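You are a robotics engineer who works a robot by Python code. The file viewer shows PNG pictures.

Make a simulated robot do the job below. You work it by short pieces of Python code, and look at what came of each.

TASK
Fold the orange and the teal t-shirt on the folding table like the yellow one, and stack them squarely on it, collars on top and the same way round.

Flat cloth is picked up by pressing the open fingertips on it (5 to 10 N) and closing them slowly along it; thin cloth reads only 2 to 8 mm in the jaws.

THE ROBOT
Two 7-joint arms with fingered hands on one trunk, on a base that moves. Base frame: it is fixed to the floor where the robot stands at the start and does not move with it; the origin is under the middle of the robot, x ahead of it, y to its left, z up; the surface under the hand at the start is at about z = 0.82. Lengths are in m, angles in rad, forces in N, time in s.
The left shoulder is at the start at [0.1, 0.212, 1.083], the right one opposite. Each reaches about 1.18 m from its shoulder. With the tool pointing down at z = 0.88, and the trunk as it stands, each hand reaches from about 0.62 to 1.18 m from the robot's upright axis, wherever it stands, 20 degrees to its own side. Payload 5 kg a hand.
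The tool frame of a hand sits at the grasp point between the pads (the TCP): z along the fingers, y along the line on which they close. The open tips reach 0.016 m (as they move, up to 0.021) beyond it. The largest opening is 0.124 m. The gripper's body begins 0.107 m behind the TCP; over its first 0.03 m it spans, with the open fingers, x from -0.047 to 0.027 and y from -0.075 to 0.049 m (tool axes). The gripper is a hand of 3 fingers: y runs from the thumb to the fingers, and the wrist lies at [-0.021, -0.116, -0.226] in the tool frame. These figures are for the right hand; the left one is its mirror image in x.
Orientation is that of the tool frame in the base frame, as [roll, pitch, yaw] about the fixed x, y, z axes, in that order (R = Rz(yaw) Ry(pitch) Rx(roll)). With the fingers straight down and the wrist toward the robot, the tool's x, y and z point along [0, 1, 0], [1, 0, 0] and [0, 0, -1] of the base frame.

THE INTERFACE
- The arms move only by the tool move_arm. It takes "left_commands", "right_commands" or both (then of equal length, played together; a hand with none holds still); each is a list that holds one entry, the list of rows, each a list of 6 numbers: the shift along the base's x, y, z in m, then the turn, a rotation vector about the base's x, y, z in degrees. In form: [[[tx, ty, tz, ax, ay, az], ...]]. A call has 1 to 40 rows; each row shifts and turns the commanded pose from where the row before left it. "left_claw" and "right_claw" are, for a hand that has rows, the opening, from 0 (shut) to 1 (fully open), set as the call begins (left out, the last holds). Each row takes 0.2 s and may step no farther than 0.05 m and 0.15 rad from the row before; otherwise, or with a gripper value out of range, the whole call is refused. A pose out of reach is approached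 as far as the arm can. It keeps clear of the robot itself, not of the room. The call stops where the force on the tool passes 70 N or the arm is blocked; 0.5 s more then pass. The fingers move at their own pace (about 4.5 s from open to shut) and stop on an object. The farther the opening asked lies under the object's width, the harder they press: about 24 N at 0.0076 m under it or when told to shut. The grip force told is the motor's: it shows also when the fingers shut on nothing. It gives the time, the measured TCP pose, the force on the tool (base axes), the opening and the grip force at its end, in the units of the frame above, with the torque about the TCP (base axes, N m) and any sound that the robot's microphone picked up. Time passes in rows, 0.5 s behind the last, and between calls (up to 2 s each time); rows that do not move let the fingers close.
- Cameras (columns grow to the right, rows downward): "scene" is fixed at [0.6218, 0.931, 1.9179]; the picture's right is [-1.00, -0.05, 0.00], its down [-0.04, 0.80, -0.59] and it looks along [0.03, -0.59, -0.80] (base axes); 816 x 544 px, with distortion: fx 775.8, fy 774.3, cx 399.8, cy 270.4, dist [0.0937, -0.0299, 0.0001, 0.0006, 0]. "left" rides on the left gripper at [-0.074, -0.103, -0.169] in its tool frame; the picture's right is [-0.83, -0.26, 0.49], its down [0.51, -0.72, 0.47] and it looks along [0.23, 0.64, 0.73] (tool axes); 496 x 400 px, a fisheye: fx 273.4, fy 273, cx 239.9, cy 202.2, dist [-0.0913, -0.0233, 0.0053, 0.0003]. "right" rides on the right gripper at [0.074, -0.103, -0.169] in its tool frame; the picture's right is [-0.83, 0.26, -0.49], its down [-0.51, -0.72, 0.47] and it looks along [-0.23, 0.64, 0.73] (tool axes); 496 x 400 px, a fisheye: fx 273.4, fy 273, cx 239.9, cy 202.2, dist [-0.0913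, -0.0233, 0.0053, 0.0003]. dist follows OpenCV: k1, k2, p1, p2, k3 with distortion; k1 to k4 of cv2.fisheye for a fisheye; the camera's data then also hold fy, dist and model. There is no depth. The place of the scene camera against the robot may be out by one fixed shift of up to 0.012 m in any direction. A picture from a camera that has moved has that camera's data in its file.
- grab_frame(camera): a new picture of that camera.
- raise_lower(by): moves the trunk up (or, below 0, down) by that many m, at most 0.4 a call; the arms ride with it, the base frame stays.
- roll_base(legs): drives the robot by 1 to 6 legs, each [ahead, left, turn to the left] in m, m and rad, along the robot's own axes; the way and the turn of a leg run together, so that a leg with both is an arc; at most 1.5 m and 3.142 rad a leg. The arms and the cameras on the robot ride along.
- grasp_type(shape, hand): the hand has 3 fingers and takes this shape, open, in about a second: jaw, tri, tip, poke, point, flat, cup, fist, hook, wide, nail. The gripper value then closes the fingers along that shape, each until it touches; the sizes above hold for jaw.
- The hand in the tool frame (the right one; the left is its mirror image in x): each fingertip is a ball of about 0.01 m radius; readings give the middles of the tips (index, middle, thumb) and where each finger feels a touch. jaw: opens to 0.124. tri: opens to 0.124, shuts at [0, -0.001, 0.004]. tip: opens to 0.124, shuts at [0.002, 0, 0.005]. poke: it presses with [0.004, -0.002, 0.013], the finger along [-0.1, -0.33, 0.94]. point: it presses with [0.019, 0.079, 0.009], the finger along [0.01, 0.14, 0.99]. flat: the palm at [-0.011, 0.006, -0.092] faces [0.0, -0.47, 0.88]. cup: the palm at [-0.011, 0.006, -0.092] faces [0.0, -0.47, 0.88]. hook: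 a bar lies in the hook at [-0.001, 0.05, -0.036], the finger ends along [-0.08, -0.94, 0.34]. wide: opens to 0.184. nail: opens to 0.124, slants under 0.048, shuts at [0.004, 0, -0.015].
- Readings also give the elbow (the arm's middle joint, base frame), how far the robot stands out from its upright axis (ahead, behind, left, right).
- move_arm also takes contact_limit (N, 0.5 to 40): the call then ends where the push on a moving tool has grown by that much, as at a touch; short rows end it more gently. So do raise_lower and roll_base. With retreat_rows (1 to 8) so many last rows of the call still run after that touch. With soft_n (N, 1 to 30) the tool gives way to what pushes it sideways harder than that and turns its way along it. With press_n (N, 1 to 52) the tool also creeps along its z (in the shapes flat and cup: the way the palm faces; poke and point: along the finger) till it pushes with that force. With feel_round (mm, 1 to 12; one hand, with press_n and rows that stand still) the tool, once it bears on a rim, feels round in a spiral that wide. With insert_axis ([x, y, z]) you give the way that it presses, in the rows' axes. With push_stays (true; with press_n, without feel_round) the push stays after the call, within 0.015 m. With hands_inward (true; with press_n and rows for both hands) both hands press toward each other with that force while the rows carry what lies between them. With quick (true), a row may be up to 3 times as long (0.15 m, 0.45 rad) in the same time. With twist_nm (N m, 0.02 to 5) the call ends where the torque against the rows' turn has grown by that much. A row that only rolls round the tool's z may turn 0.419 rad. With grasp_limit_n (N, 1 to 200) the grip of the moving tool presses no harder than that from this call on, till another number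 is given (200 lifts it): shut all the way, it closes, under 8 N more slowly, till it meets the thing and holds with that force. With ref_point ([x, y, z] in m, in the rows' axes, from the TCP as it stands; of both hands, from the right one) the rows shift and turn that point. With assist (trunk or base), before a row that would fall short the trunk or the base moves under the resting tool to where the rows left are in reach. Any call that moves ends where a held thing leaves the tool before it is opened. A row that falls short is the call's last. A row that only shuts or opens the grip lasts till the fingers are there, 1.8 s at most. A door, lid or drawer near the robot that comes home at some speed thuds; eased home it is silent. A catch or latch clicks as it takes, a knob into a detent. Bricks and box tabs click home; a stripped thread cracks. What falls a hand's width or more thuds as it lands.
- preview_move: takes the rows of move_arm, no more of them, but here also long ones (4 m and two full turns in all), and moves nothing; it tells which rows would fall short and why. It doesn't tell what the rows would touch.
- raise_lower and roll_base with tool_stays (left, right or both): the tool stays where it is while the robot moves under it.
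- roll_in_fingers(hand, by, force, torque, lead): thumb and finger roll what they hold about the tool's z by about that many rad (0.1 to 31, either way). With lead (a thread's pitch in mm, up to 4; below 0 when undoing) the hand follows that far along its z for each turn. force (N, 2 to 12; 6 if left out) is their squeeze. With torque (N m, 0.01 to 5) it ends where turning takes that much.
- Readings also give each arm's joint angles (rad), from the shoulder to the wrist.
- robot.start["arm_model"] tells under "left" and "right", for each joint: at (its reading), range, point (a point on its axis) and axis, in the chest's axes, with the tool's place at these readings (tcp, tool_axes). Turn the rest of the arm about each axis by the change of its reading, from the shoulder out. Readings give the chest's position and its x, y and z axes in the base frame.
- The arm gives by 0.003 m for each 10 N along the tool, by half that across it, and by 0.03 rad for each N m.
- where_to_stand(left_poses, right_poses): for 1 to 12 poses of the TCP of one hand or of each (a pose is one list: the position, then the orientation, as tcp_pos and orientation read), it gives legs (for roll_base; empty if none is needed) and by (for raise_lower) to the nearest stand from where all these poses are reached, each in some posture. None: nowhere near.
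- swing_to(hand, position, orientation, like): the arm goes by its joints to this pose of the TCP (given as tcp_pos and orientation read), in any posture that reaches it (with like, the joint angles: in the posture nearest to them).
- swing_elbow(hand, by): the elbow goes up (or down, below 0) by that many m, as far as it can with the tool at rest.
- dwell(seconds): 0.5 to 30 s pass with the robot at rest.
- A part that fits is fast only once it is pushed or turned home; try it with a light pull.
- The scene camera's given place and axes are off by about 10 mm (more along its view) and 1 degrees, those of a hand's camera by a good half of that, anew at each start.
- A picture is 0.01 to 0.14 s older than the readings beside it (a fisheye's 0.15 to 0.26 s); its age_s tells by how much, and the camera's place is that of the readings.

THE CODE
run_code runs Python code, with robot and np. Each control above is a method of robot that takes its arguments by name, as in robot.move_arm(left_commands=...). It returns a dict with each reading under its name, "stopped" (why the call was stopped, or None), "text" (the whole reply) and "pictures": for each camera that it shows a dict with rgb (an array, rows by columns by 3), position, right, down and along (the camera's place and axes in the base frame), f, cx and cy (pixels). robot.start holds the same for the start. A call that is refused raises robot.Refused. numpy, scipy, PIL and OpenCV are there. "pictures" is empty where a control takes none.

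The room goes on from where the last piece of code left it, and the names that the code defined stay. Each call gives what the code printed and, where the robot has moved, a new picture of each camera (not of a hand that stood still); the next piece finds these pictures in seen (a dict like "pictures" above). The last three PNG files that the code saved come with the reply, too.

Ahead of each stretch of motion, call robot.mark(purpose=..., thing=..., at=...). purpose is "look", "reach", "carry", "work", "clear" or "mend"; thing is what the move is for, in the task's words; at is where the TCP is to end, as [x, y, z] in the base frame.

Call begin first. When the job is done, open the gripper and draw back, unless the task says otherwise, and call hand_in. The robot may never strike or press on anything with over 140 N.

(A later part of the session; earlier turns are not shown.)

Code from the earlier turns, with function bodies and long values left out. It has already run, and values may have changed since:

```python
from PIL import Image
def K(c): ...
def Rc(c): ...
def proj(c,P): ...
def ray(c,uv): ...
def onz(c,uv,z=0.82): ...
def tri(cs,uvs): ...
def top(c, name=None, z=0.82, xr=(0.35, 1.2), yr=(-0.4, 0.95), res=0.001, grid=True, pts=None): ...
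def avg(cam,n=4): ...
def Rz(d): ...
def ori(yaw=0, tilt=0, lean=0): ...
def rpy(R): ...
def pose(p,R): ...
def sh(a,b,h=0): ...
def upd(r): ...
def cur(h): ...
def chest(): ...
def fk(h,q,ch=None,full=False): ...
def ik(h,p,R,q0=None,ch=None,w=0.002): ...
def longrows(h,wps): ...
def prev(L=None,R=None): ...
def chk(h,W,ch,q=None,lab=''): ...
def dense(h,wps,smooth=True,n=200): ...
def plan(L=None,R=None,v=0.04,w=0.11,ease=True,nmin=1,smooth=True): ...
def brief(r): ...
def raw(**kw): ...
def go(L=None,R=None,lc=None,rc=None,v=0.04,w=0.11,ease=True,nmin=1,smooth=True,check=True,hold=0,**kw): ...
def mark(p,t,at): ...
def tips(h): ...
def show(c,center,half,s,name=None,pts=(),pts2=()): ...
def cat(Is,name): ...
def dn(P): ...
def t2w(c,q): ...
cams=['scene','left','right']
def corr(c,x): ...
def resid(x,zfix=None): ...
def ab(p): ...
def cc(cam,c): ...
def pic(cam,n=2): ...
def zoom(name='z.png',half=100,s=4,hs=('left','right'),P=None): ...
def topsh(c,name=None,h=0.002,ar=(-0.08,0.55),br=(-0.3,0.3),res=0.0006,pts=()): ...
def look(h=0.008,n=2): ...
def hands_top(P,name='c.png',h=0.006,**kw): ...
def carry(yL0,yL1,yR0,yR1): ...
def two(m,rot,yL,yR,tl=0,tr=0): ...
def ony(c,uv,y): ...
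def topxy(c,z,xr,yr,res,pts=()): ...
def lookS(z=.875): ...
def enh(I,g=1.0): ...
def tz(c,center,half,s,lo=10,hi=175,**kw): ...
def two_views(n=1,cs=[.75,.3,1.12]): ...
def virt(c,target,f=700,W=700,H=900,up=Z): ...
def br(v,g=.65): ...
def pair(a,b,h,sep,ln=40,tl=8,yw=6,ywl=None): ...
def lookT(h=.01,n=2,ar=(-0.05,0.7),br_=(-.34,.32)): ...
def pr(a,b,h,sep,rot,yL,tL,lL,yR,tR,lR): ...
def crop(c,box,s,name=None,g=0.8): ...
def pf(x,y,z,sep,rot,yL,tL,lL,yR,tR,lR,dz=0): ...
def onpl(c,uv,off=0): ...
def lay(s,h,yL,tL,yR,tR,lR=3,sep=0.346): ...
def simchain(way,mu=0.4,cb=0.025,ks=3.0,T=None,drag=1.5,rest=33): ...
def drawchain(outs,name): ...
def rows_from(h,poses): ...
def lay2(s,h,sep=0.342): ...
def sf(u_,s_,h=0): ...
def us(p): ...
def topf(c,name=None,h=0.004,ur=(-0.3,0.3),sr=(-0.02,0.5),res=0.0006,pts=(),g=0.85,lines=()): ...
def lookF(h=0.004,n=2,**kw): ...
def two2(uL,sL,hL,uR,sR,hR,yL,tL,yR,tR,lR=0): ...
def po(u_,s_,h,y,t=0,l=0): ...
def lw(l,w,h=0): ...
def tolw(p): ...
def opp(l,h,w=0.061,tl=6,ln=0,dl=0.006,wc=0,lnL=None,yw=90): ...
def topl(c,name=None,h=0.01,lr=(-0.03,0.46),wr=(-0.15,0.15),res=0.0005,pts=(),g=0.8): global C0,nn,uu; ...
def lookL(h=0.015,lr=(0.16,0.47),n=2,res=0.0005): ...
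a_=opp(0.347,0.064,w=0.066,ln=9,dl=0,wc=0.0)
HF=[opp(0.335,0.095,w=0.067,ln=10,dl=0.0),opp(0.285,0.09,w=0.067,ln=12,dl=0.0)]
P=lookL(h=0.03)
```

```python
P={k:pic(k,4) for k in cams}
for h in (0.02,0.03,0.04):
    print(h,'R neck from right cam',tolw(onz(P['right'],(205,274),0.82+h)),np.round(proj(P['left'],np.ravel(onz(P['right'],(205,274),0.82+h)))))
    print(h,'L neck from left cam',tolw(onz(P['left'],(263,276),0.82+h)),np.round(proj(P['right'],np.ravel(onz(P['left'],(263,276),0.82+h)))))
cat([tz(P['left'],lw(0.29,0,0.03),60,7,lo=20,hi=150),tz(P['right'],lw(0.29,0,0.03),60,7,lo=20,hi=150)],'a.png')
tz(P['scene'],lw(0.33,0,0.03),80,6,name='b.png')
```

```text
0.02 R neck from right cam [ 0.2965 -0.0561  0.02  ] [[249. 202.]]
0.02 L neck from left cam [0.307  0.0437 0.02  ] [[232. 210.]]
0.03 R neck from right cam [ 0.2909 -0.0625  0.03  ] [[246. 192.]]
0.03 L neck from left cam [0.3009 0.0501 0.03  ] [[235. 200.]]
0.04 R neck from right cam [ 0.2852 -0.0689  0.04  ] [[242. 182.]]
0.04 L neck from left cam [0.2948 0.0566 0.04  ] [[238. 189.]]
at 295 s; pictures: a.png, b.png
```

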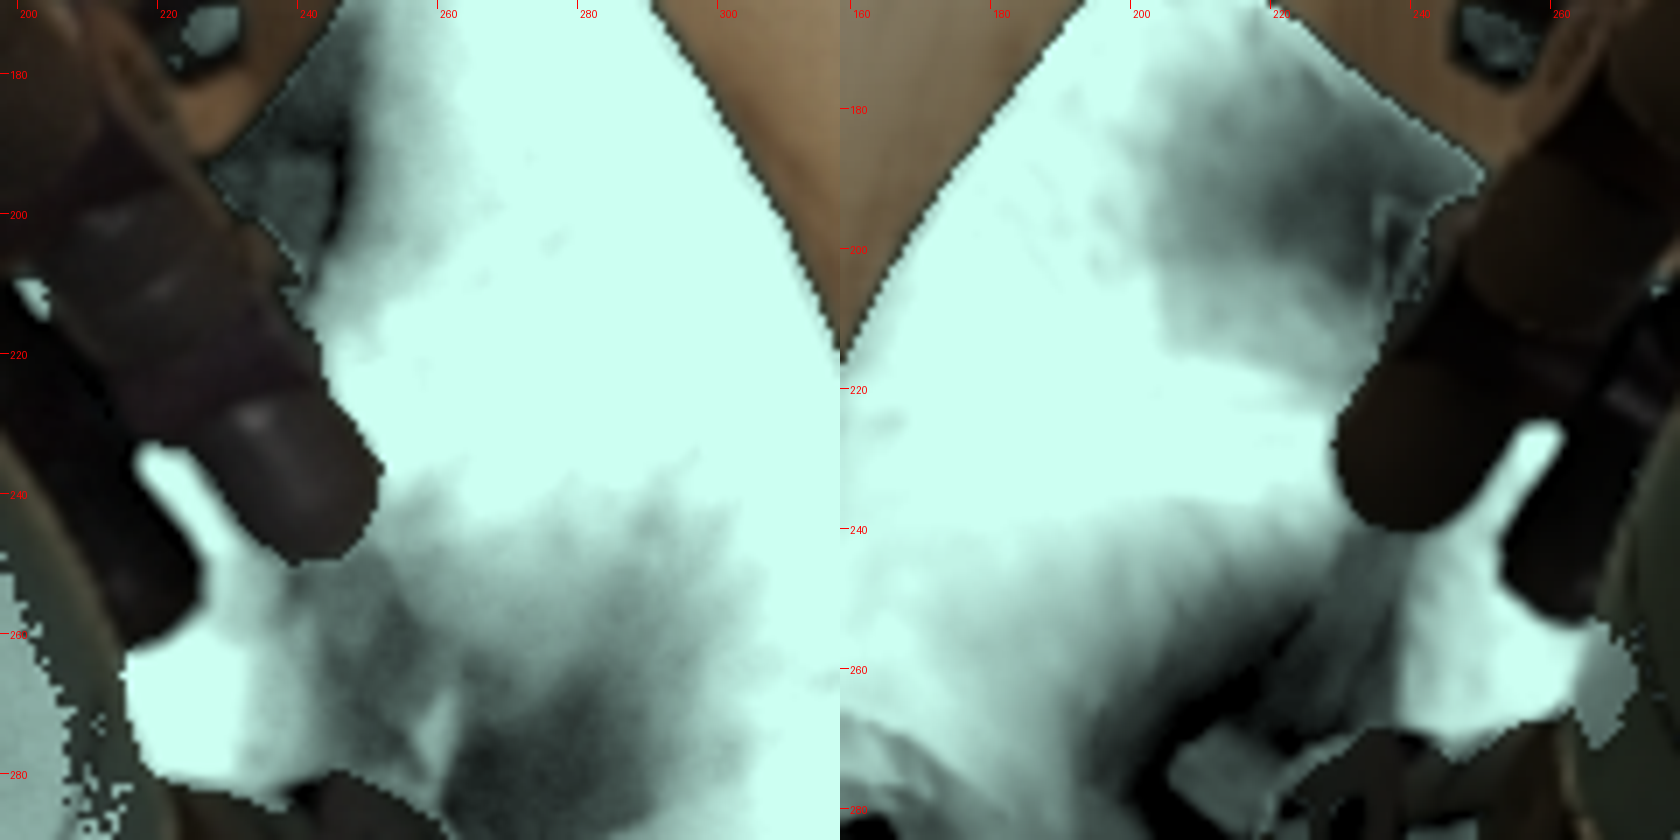

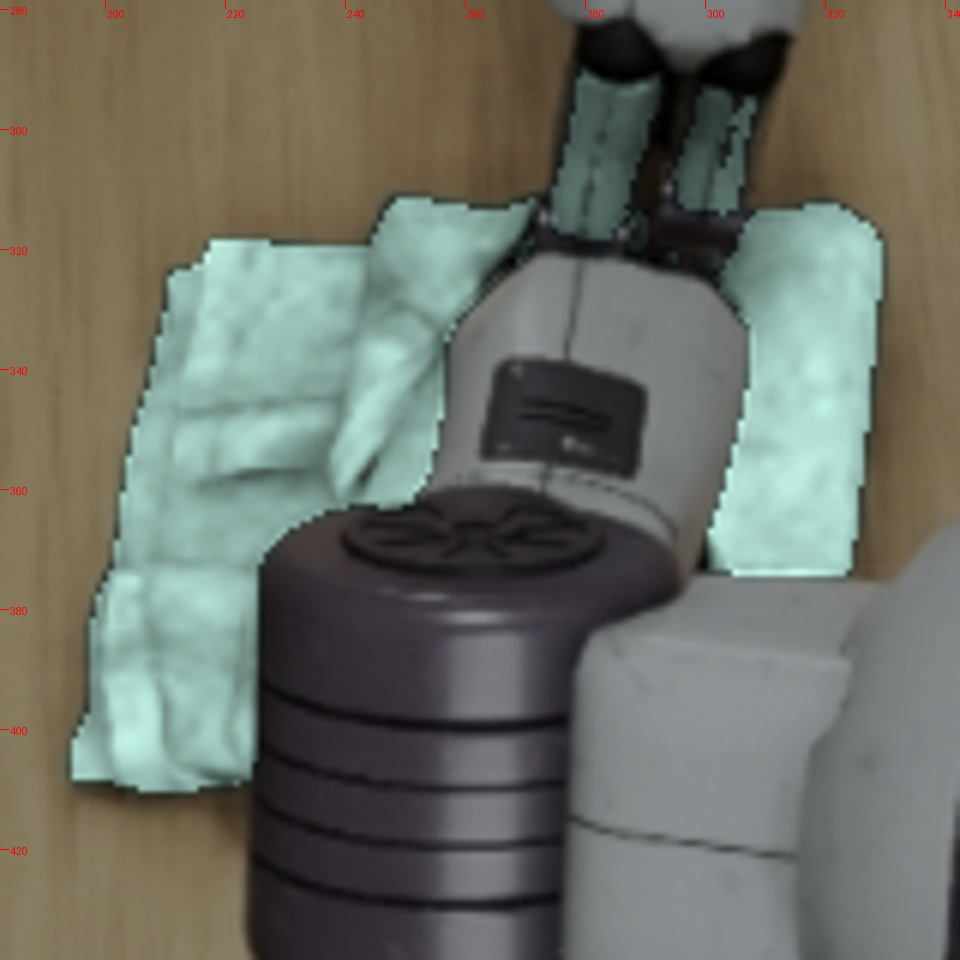

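```python
HF=[opp(0.281,0.056,w=0.062,ln=13,dl=0.003,wc=-0.003),opp(0.295,0.045,w=0.061,ln=14,dl=0.003,wc=-0.003),opp(0.33,0.044,w=0.061,ln=17,dl=0.003,wc=-0.003),opp(0.365,0.044,w=0.061,ln=20,dl=0.003,wc=-0.003)]
go(L=[w[0] for w in HF],R=[w[1] for w in HF],lc=0.12,rc=0.12,v=0.015)
P=lookL(h=0.03)
```

```text
rows 11
t 298.1 stopped None
  left [0.9152, 0.3833, 0.8643] F [-0.5, 0.0, 0.0] w 0.0159 gf 0.0 q [1.587, 0.705, -1.21, 0.761, 2.105, -1.18, -1.888] el [0.4229, 0.4959, 1.145]
  right [0.9078, 0.2608, 0.865] F [0.6, -1.2, -0.5] w 0.0114 gf 0.6 q [1.669, -0.031, -1.438, 0.757, 1.688, -0.71, -1.101] el [0.5171, -0.1609, 1.139]
   | left joints allow a turn about the tool's z of: [0.698, -0.873]
   | right joints allow a turn about the tool's z of: [0.175, -0.349]
at 298 s; pictures: scene, right, left, a.png, b.png
```

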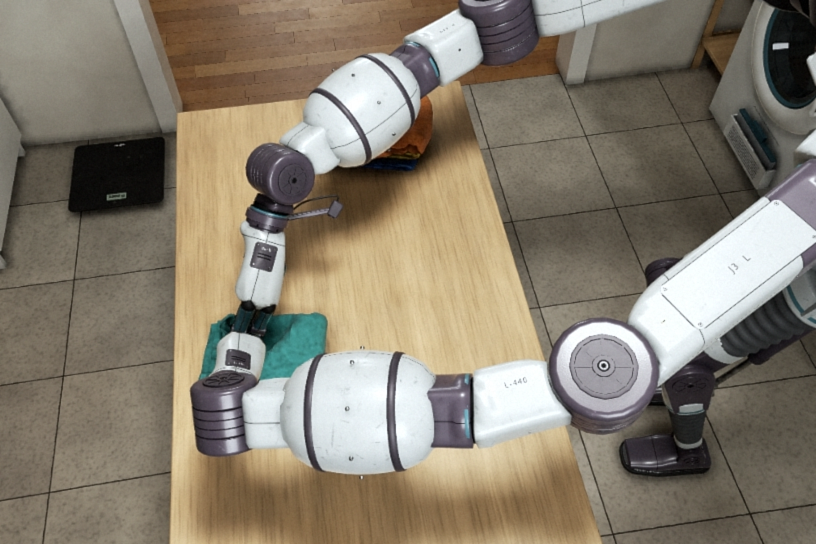

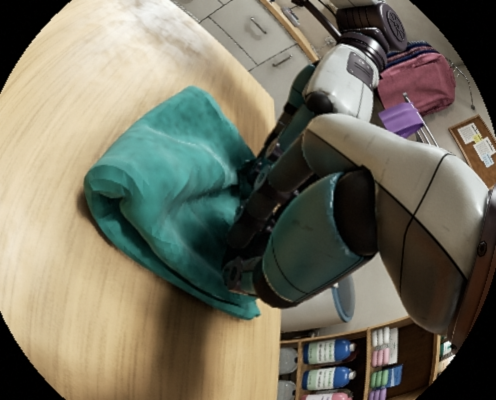

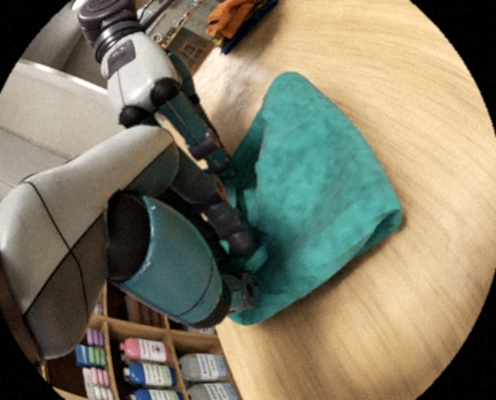

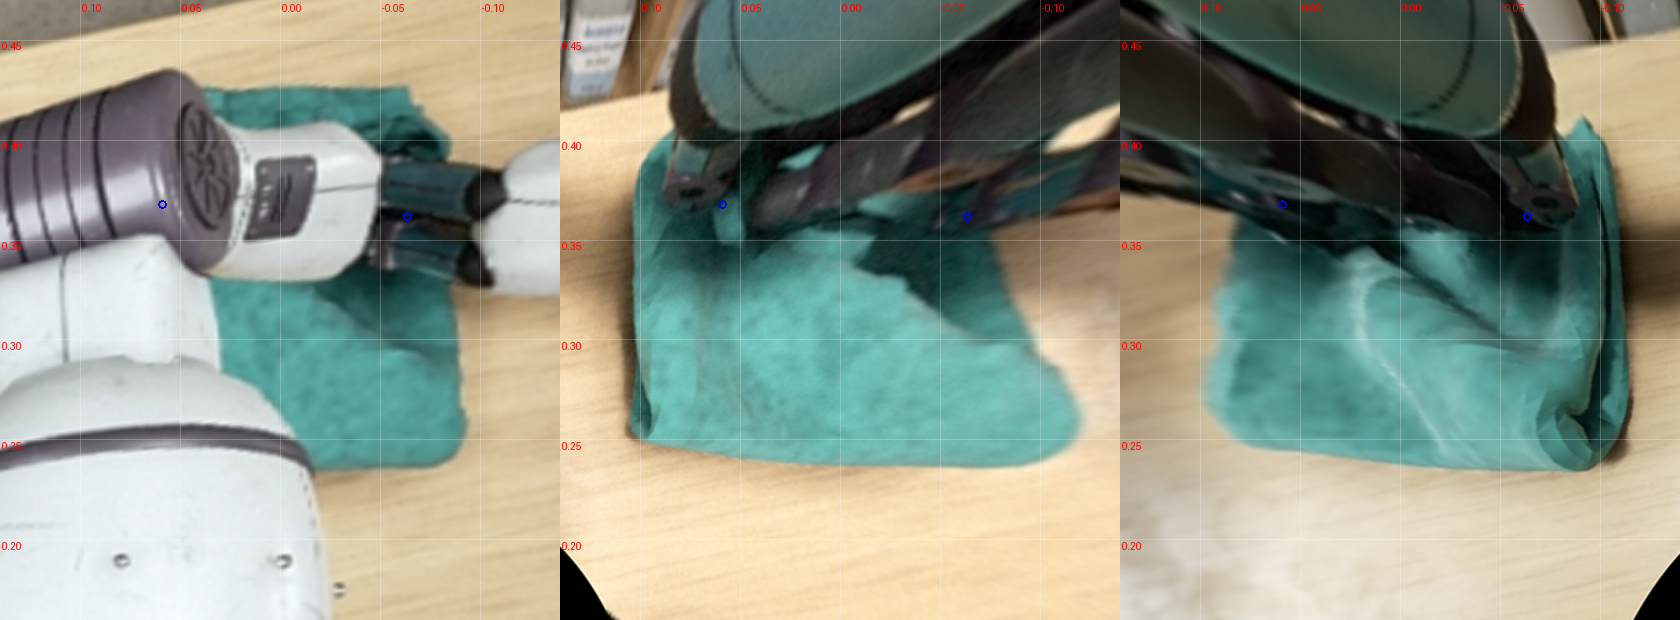

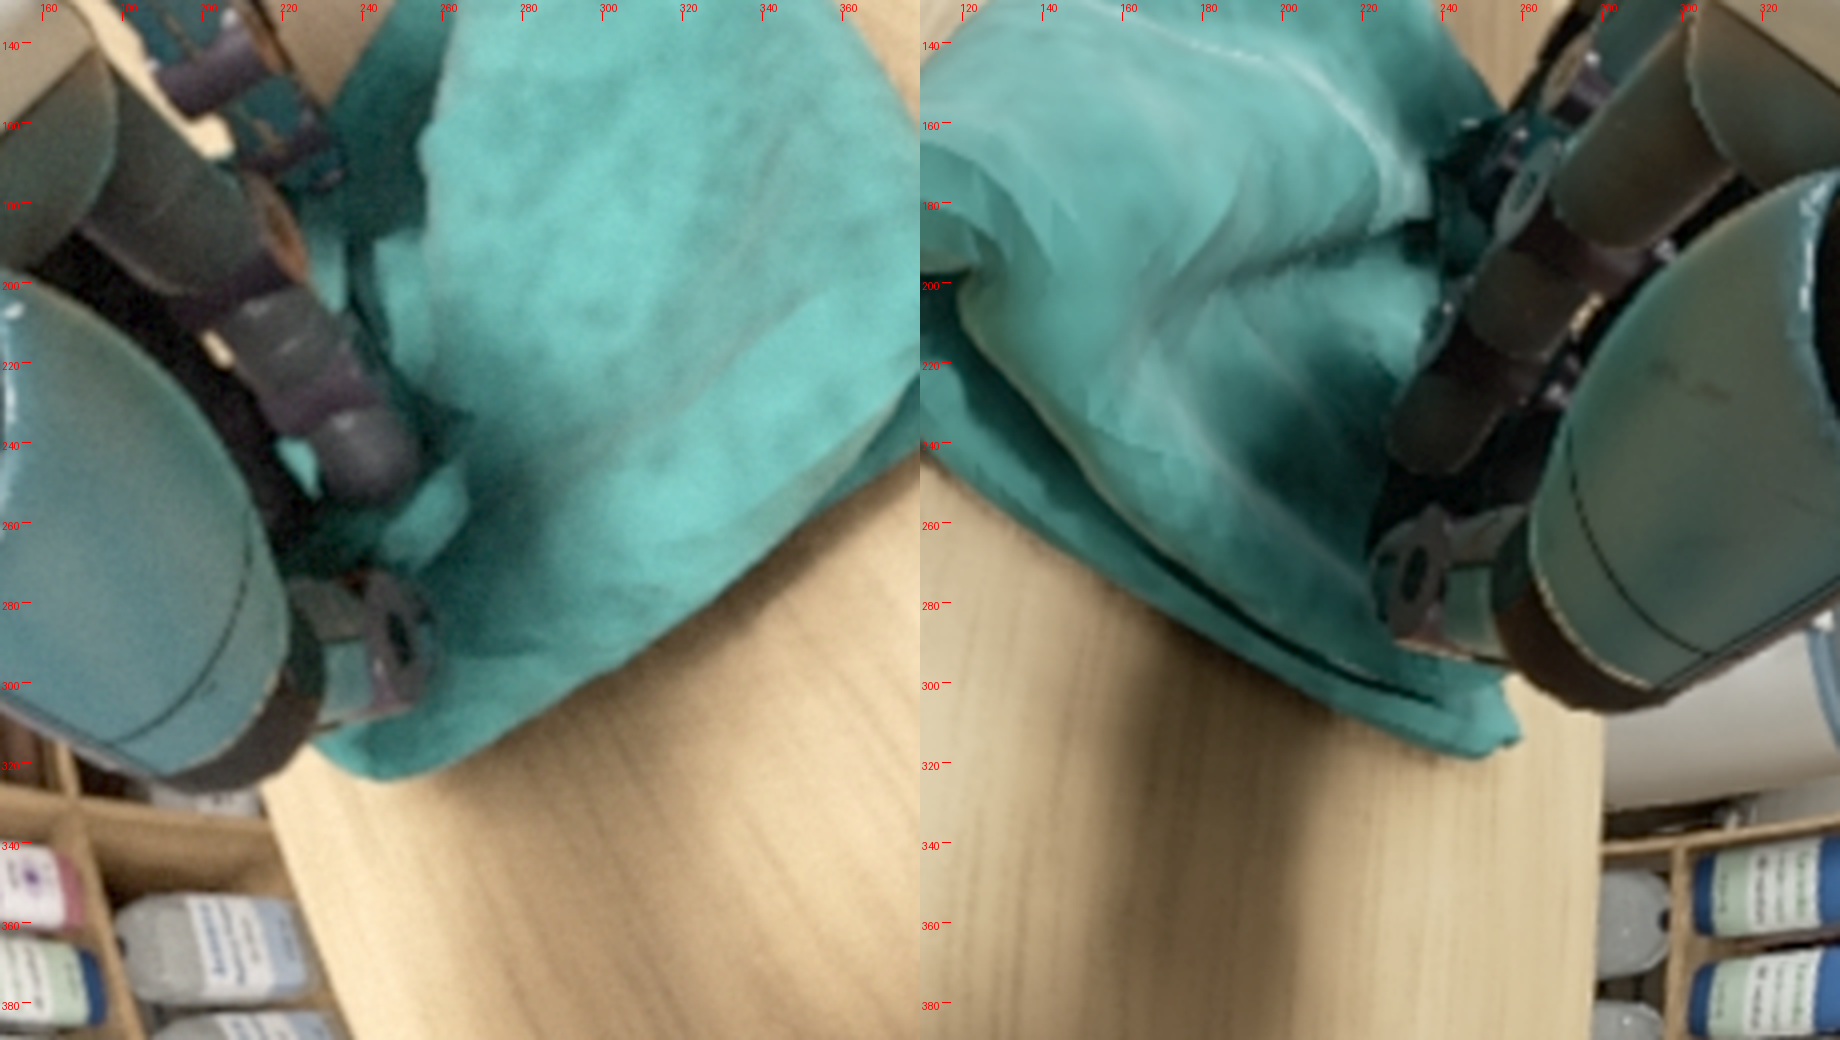

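```python
HF=[opp(0.395,0.045,w=0.061,ln=24,dl=0.003,wc=-0.003),opp(0.428,0.046,w=0.061,ln=30,dl=0.003,wc=-0.003)]
go(L=[w[0] for w in HF],R=[w[1] for w in HF],v=0.015)
P=lookL(h=0.03,lr=(0.2,0.5))
```

```text
rows 7
t 299.9 stopped stopped in row 6 (right hand): the held thing left the tool; the commanded pose is now the measured one
  left [0.972, 0.3814, 0.8655] F [-0.1, 0.0, -0.6] w 0.0159 gf 0.1 q [1.6, 0.583, -1.127, 0.538, 2.107, -1.152, -2.091] el [0.455, 0.448, 1.1411]
  right [0.9643, 0.2599, 0.8653] F [0.4, -1.9, -0.6] w 0.0156 gf 0.0 q [1.655, -0.127, -1.354, 0.538, 1.691, -0.639, -1.333] el [0.5091, -0.116, 1.138]
   | left joints allow a turn about the tool's z of: [0.175, -1.047]
   | right joints allow a turn about the tool's z of: [0.175, -0.175]
   | stopped in row 6 (right hand): the held thing left the tool; the commanded pose is now the measured one
at 300 s; pictures: scene, right, left, a.png, b.png
```

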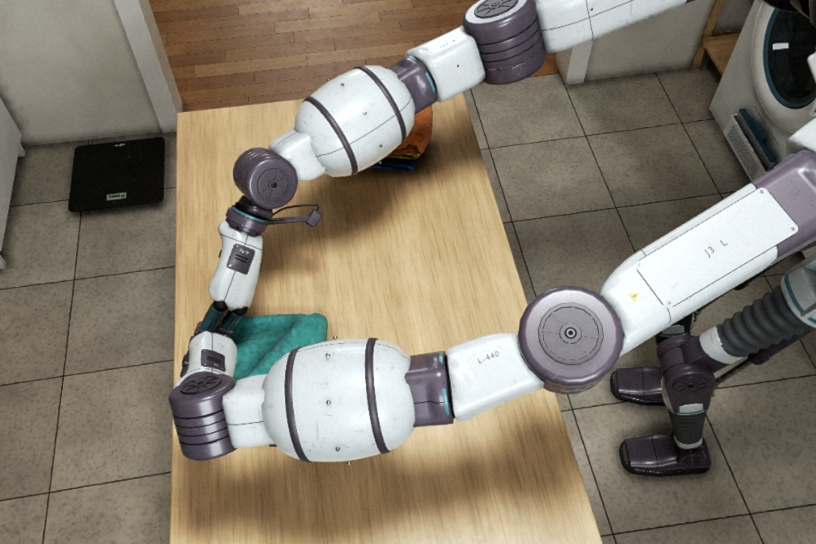

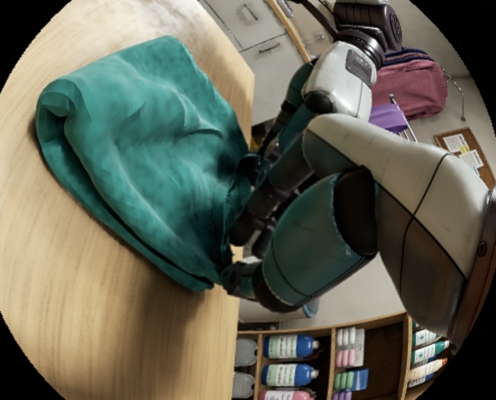

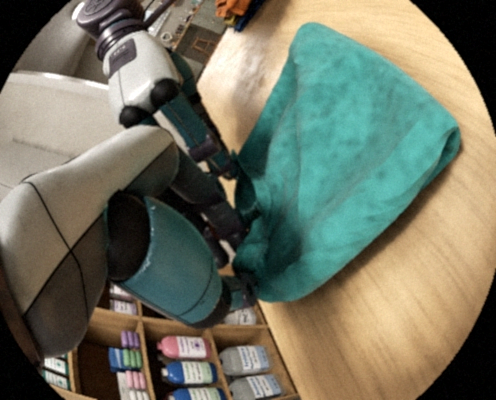

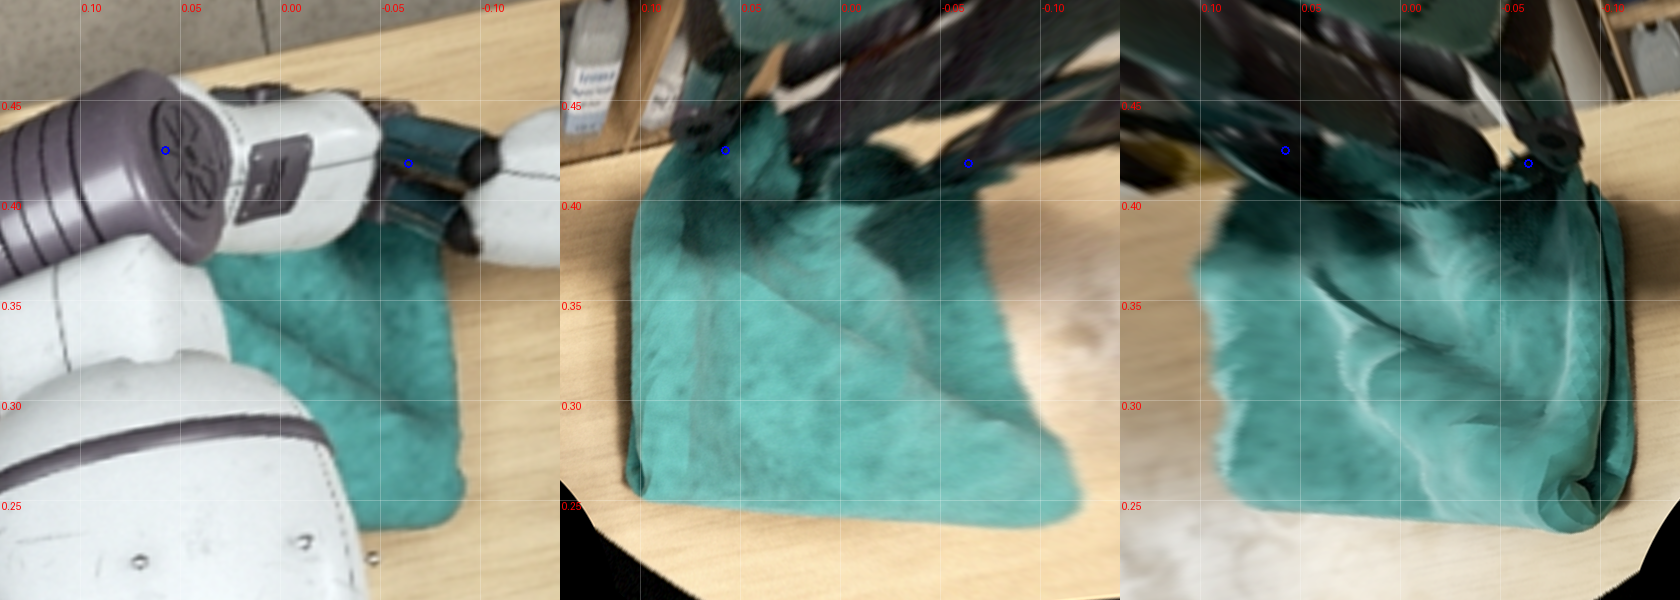

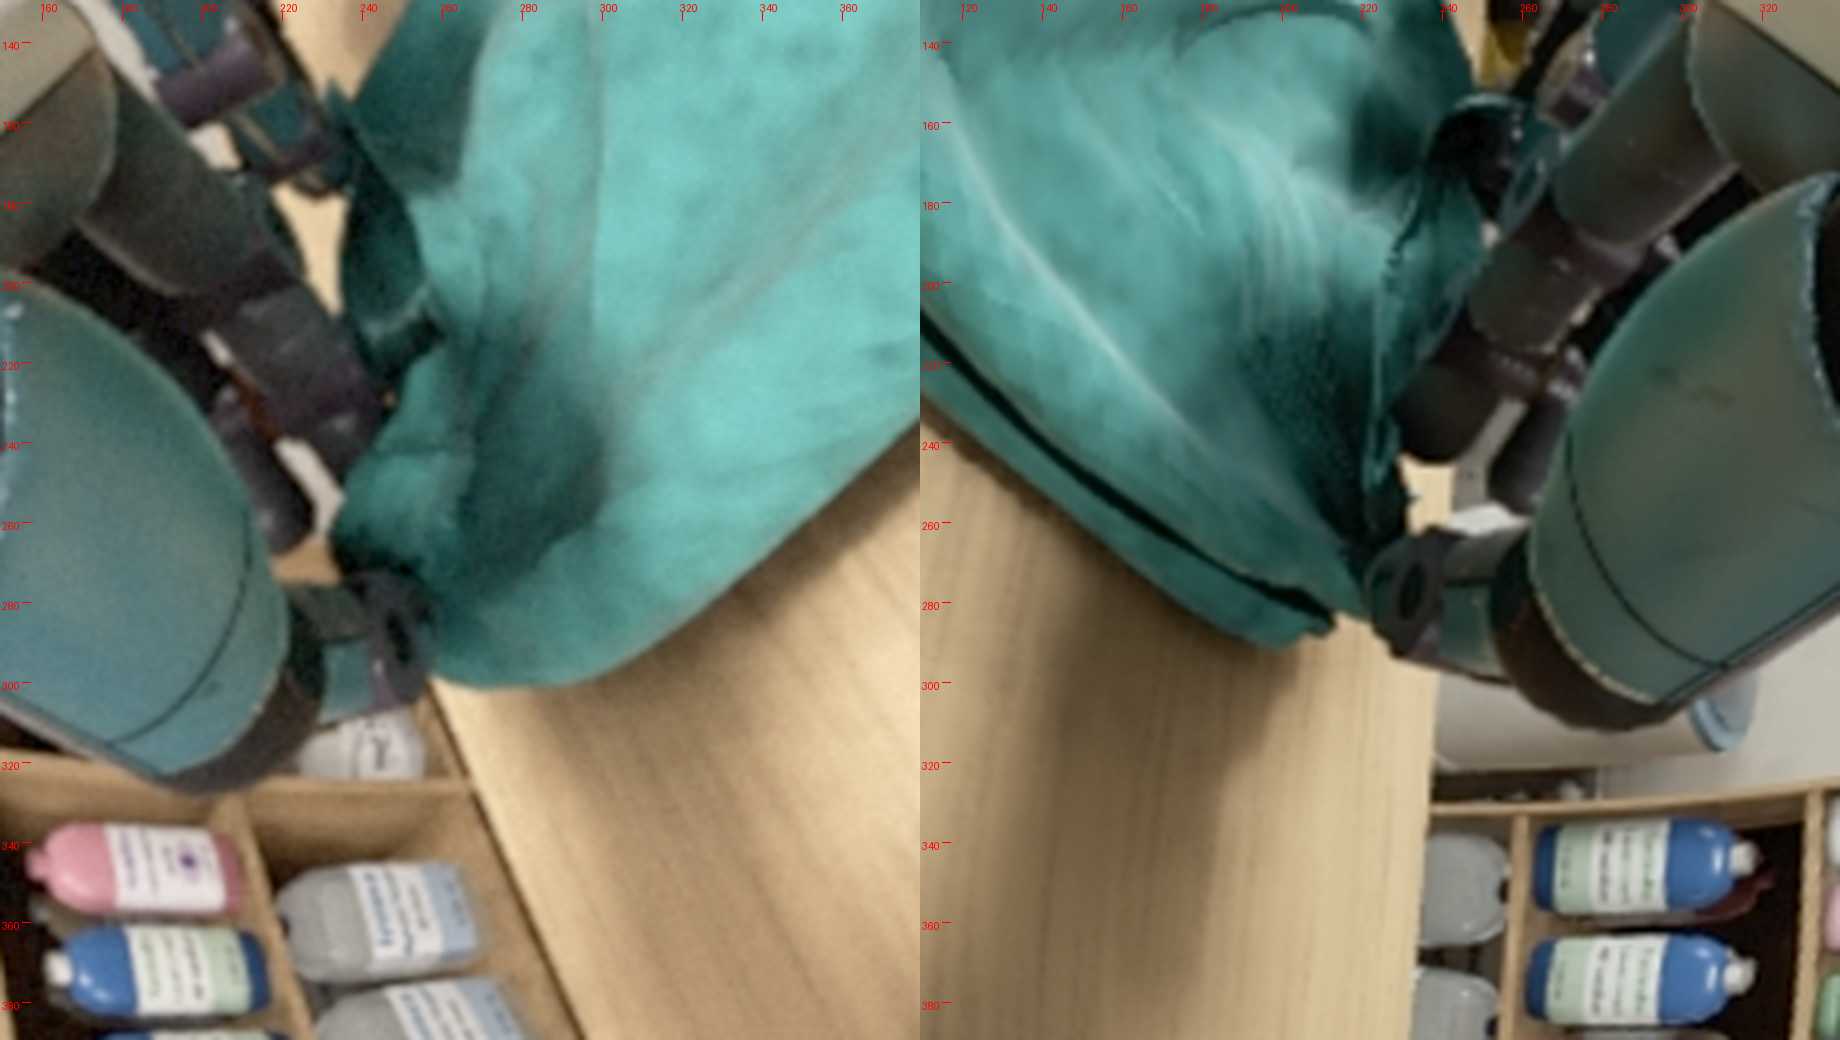

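```python
HF=[opp(0.443,0.041,w=0.061,ln=34,dl=0.004,wc=-0.003),opp(0.465,0.04,w=0.061,ln=38,dl=0.004,wc=-0.003)]
go(L=[w[0] for w in HF],R=[w[1] for w in HF],v=0.015)
P=lookL(h=0.03,lr=(0.2,0.5))
```

```text
rows 5
t 301.5 stopped None
  left [1.0163, 0.3813, 0.8603] F [-0.2, 0.5, -0.5] w 0.0159 gf 0.1 q [1.641, 0.428, -1.028, 0.213, 2.135, -1.141, -2.382] el [0.4901, 0.3818, 1.149]
  right [1.0065, 0.2594, 0.8597] F [0.3, -2.1, -0.8] w 0.0156 gf 0.1 q [1.644, -0.255, -1.222, 0.269, 1.747, -0.543, -1.674] el [0.4948, -0.0591, 1.143]
   | left joints allow a turn about the tool's z of: [0.0, -1.745]
   | right joints allow a turn about the tool's z of: [0.175, 0.0]
at 302 s; pictures: scene, right, left, a.png, b.png
```

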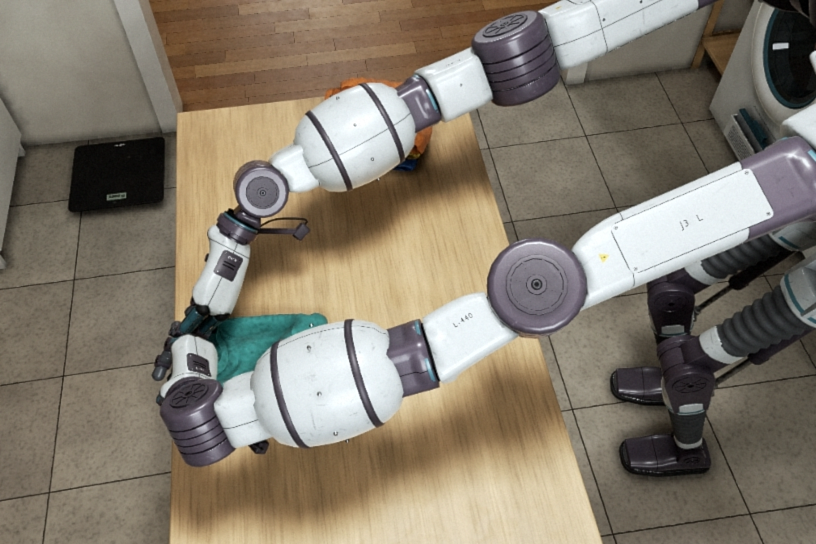

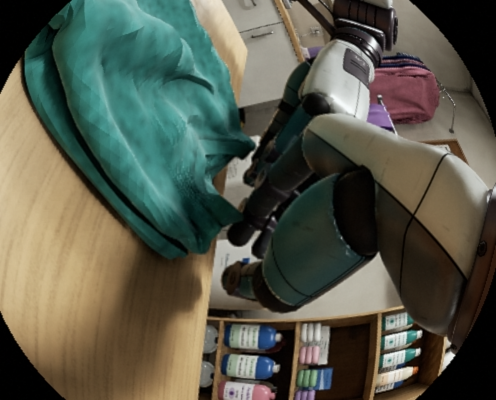

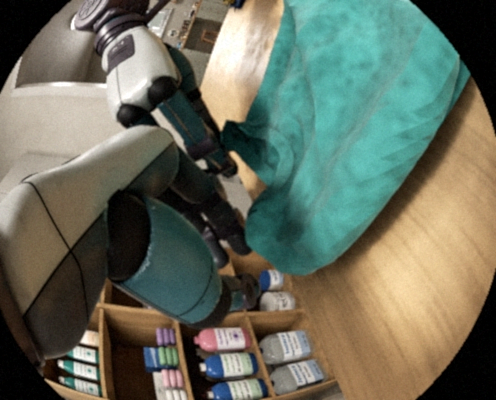

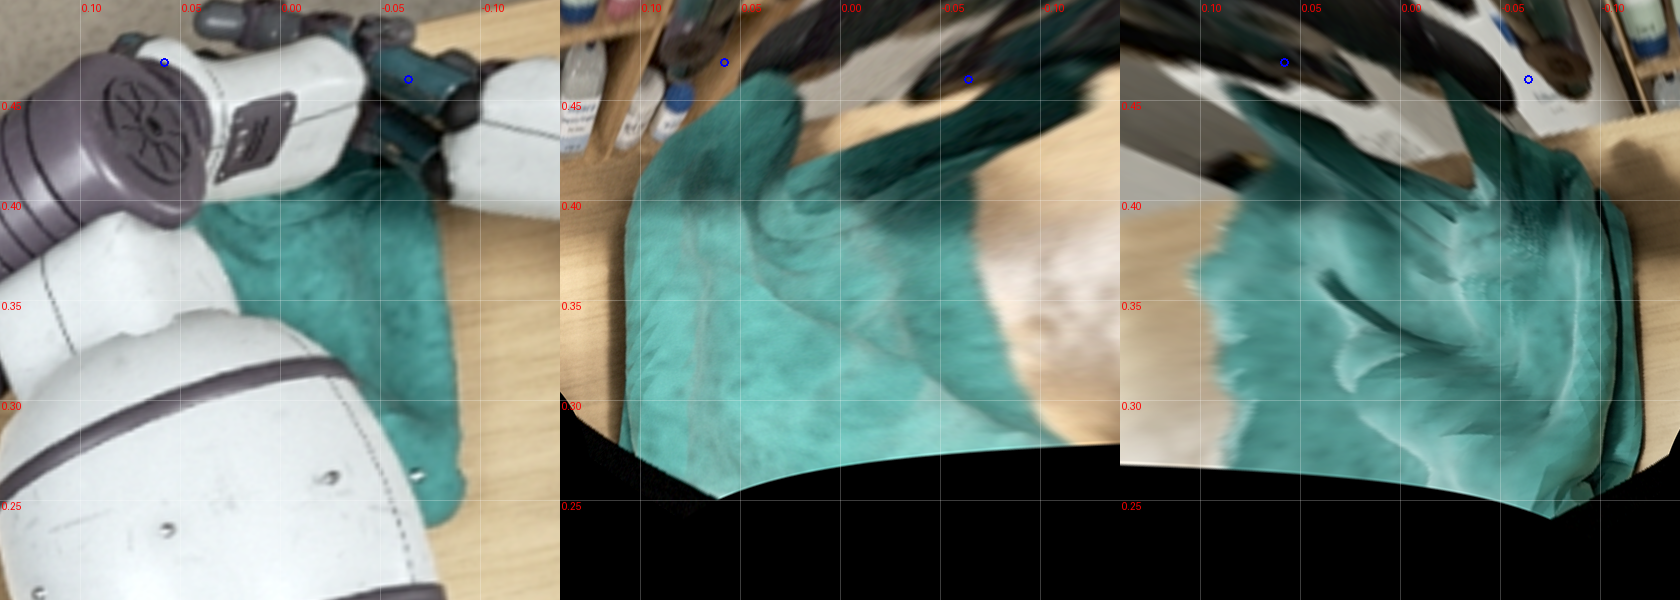

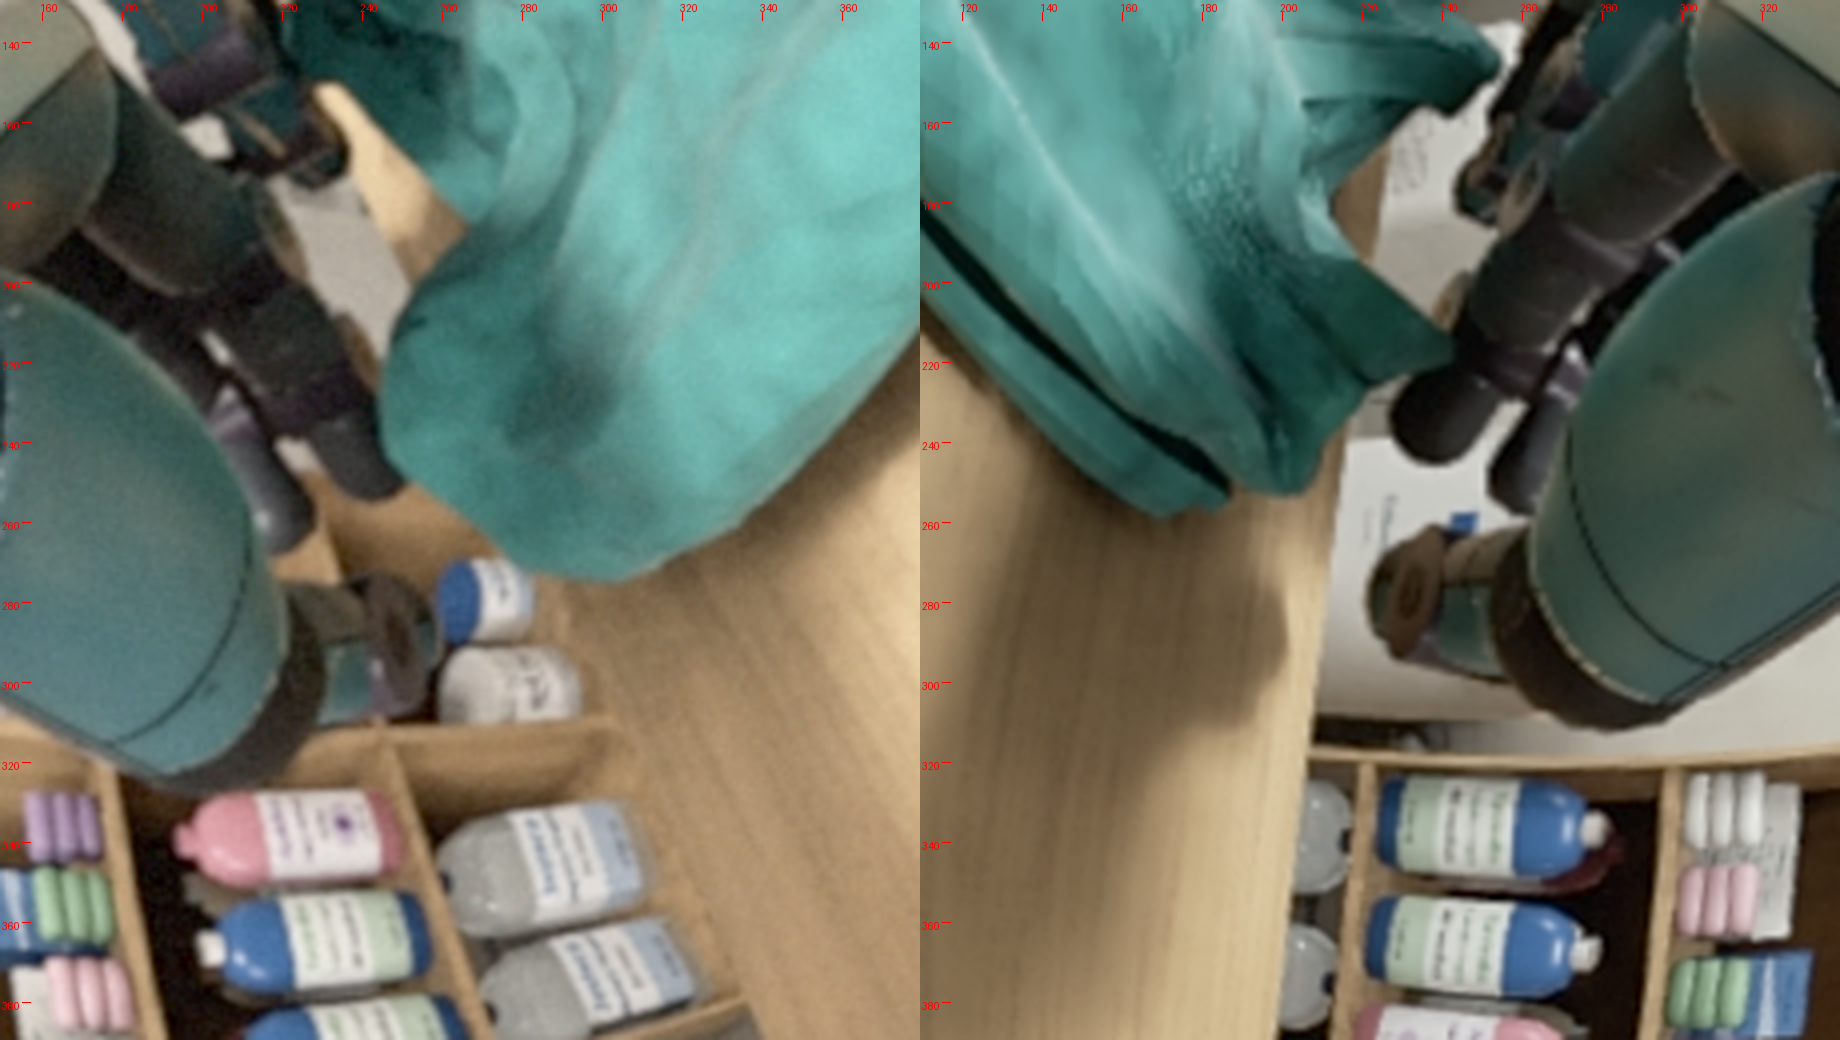

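```python
mark('reach','teal t-shirt (both sides near the collar end)',lw(0.385,0.08,0.02))
HF=[opp(0.463,0.048,w=0.10,ln=38,dl=0.002,wc=-0.003),opp(0.43,0.075,w=0.135,ln=31,dl=0.0,wc=0),opp(0.39,0.085,w=0.14,ln=20,dl=0.0,wc=0)]
go(L=[w[0] for w in HF],R=[w[1] for w in HF],lc=0.3,rc=0.3,v=0.025)
P=lookL(h=0.025,lr=(0.2,0.5),n=3)
```

```text
left hand would fall short: row 2, 3 (row 2: the arm is stretched; short by 0.018 m and 0.0 rad; another posture of the arm reaches the last pose; with assist the robot looks for a place from which the rows are in reach)
left fingertips at the last pose, as now bent (base frame): [[0.931, 0.446, 0.898], [0.954, 0.447, 0.908], [0.939, 0.482, 0.9]]
right fingertips at the last pose, as now bent (base frame): [[0.929, 0.203, 0.899], [0.952, 0.201, 0.908], [0.937, 0.167, 0.9]]
Traceback (most recent call last):
  File "code114", line 3, in <module>
    go(L=[w[0] for w in HF],R=[w[1] for w in HF],lc=0.3,rc=0.3,v=0.025)
    ~~^^^^^^^^^^^^^^^^^^^^^^^^^^^^^^^^^^^^^^^^^^^^^^^^^^^^^^^^^^^^^^^^^
  File "code8", line 45, in go
    if 'fall short' in t: print(t);raise RuntimeError('reach')
                                   ^^^^^^^^^^^^^^^^^^^^^^^^^^^
RuntimeError: reach
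at 302 s; pictures: scene
```

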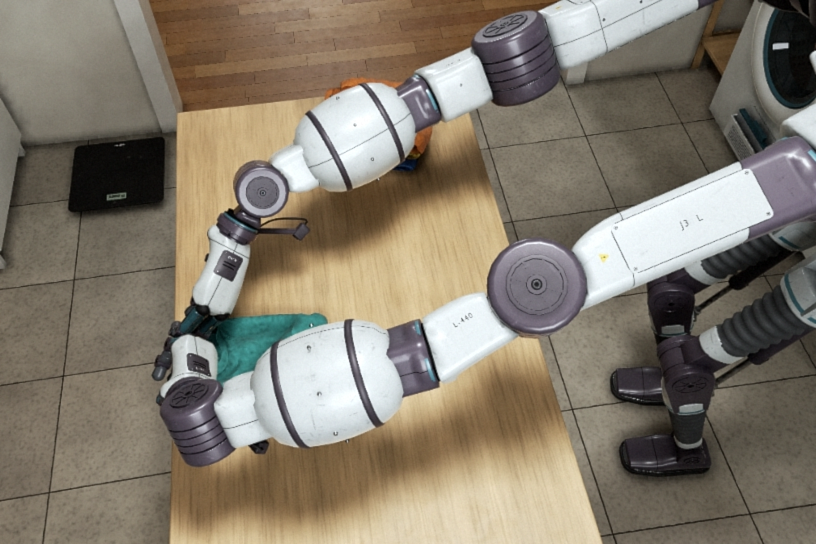

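```python
HL=[(lw(0.462,0.097,0.052),ori(-80,8,40)),(lw(0.428,0.132,0.077),ori(-80,8,34)),(lw(0.39,0.138,0.085),ori(-84,8,23))]
go(L=HL,R=[w[1] for w in HF],lc=0.3,rc=0.3,v=0.025)
P=lookL(h=0.025,lr=(0.2,0.5),n=3)
```

```text
rows 8
t 303.9 stopped None
  left [0.9382, 0.4629, 0.9044] F [-0.2, 0.8, -0.5] w 0.0346 gf 0.1 q [1.623, 0.707, -1.124, 0.597, 2.108, -1.216, -1.939] el [0.427, 0.498, 1.161]
  right [0.9354, 0.1847, 0.9047] F [0.6, -0.9, -0.6] w 0.0377 gf 0.0 q [1.714, 0.091, -1.426, 0.826, 1.77, -0.768, -1.161] el [0.526, -0.2189, 1.1598]
   | left joints allow a turn about the tool's z of: [0.175, -1.047]
   | right joints allow a turn about the tool's z of: [0.349, -0.349]
at 304 s; pictures: scene, right, left, a.png, b.png
```

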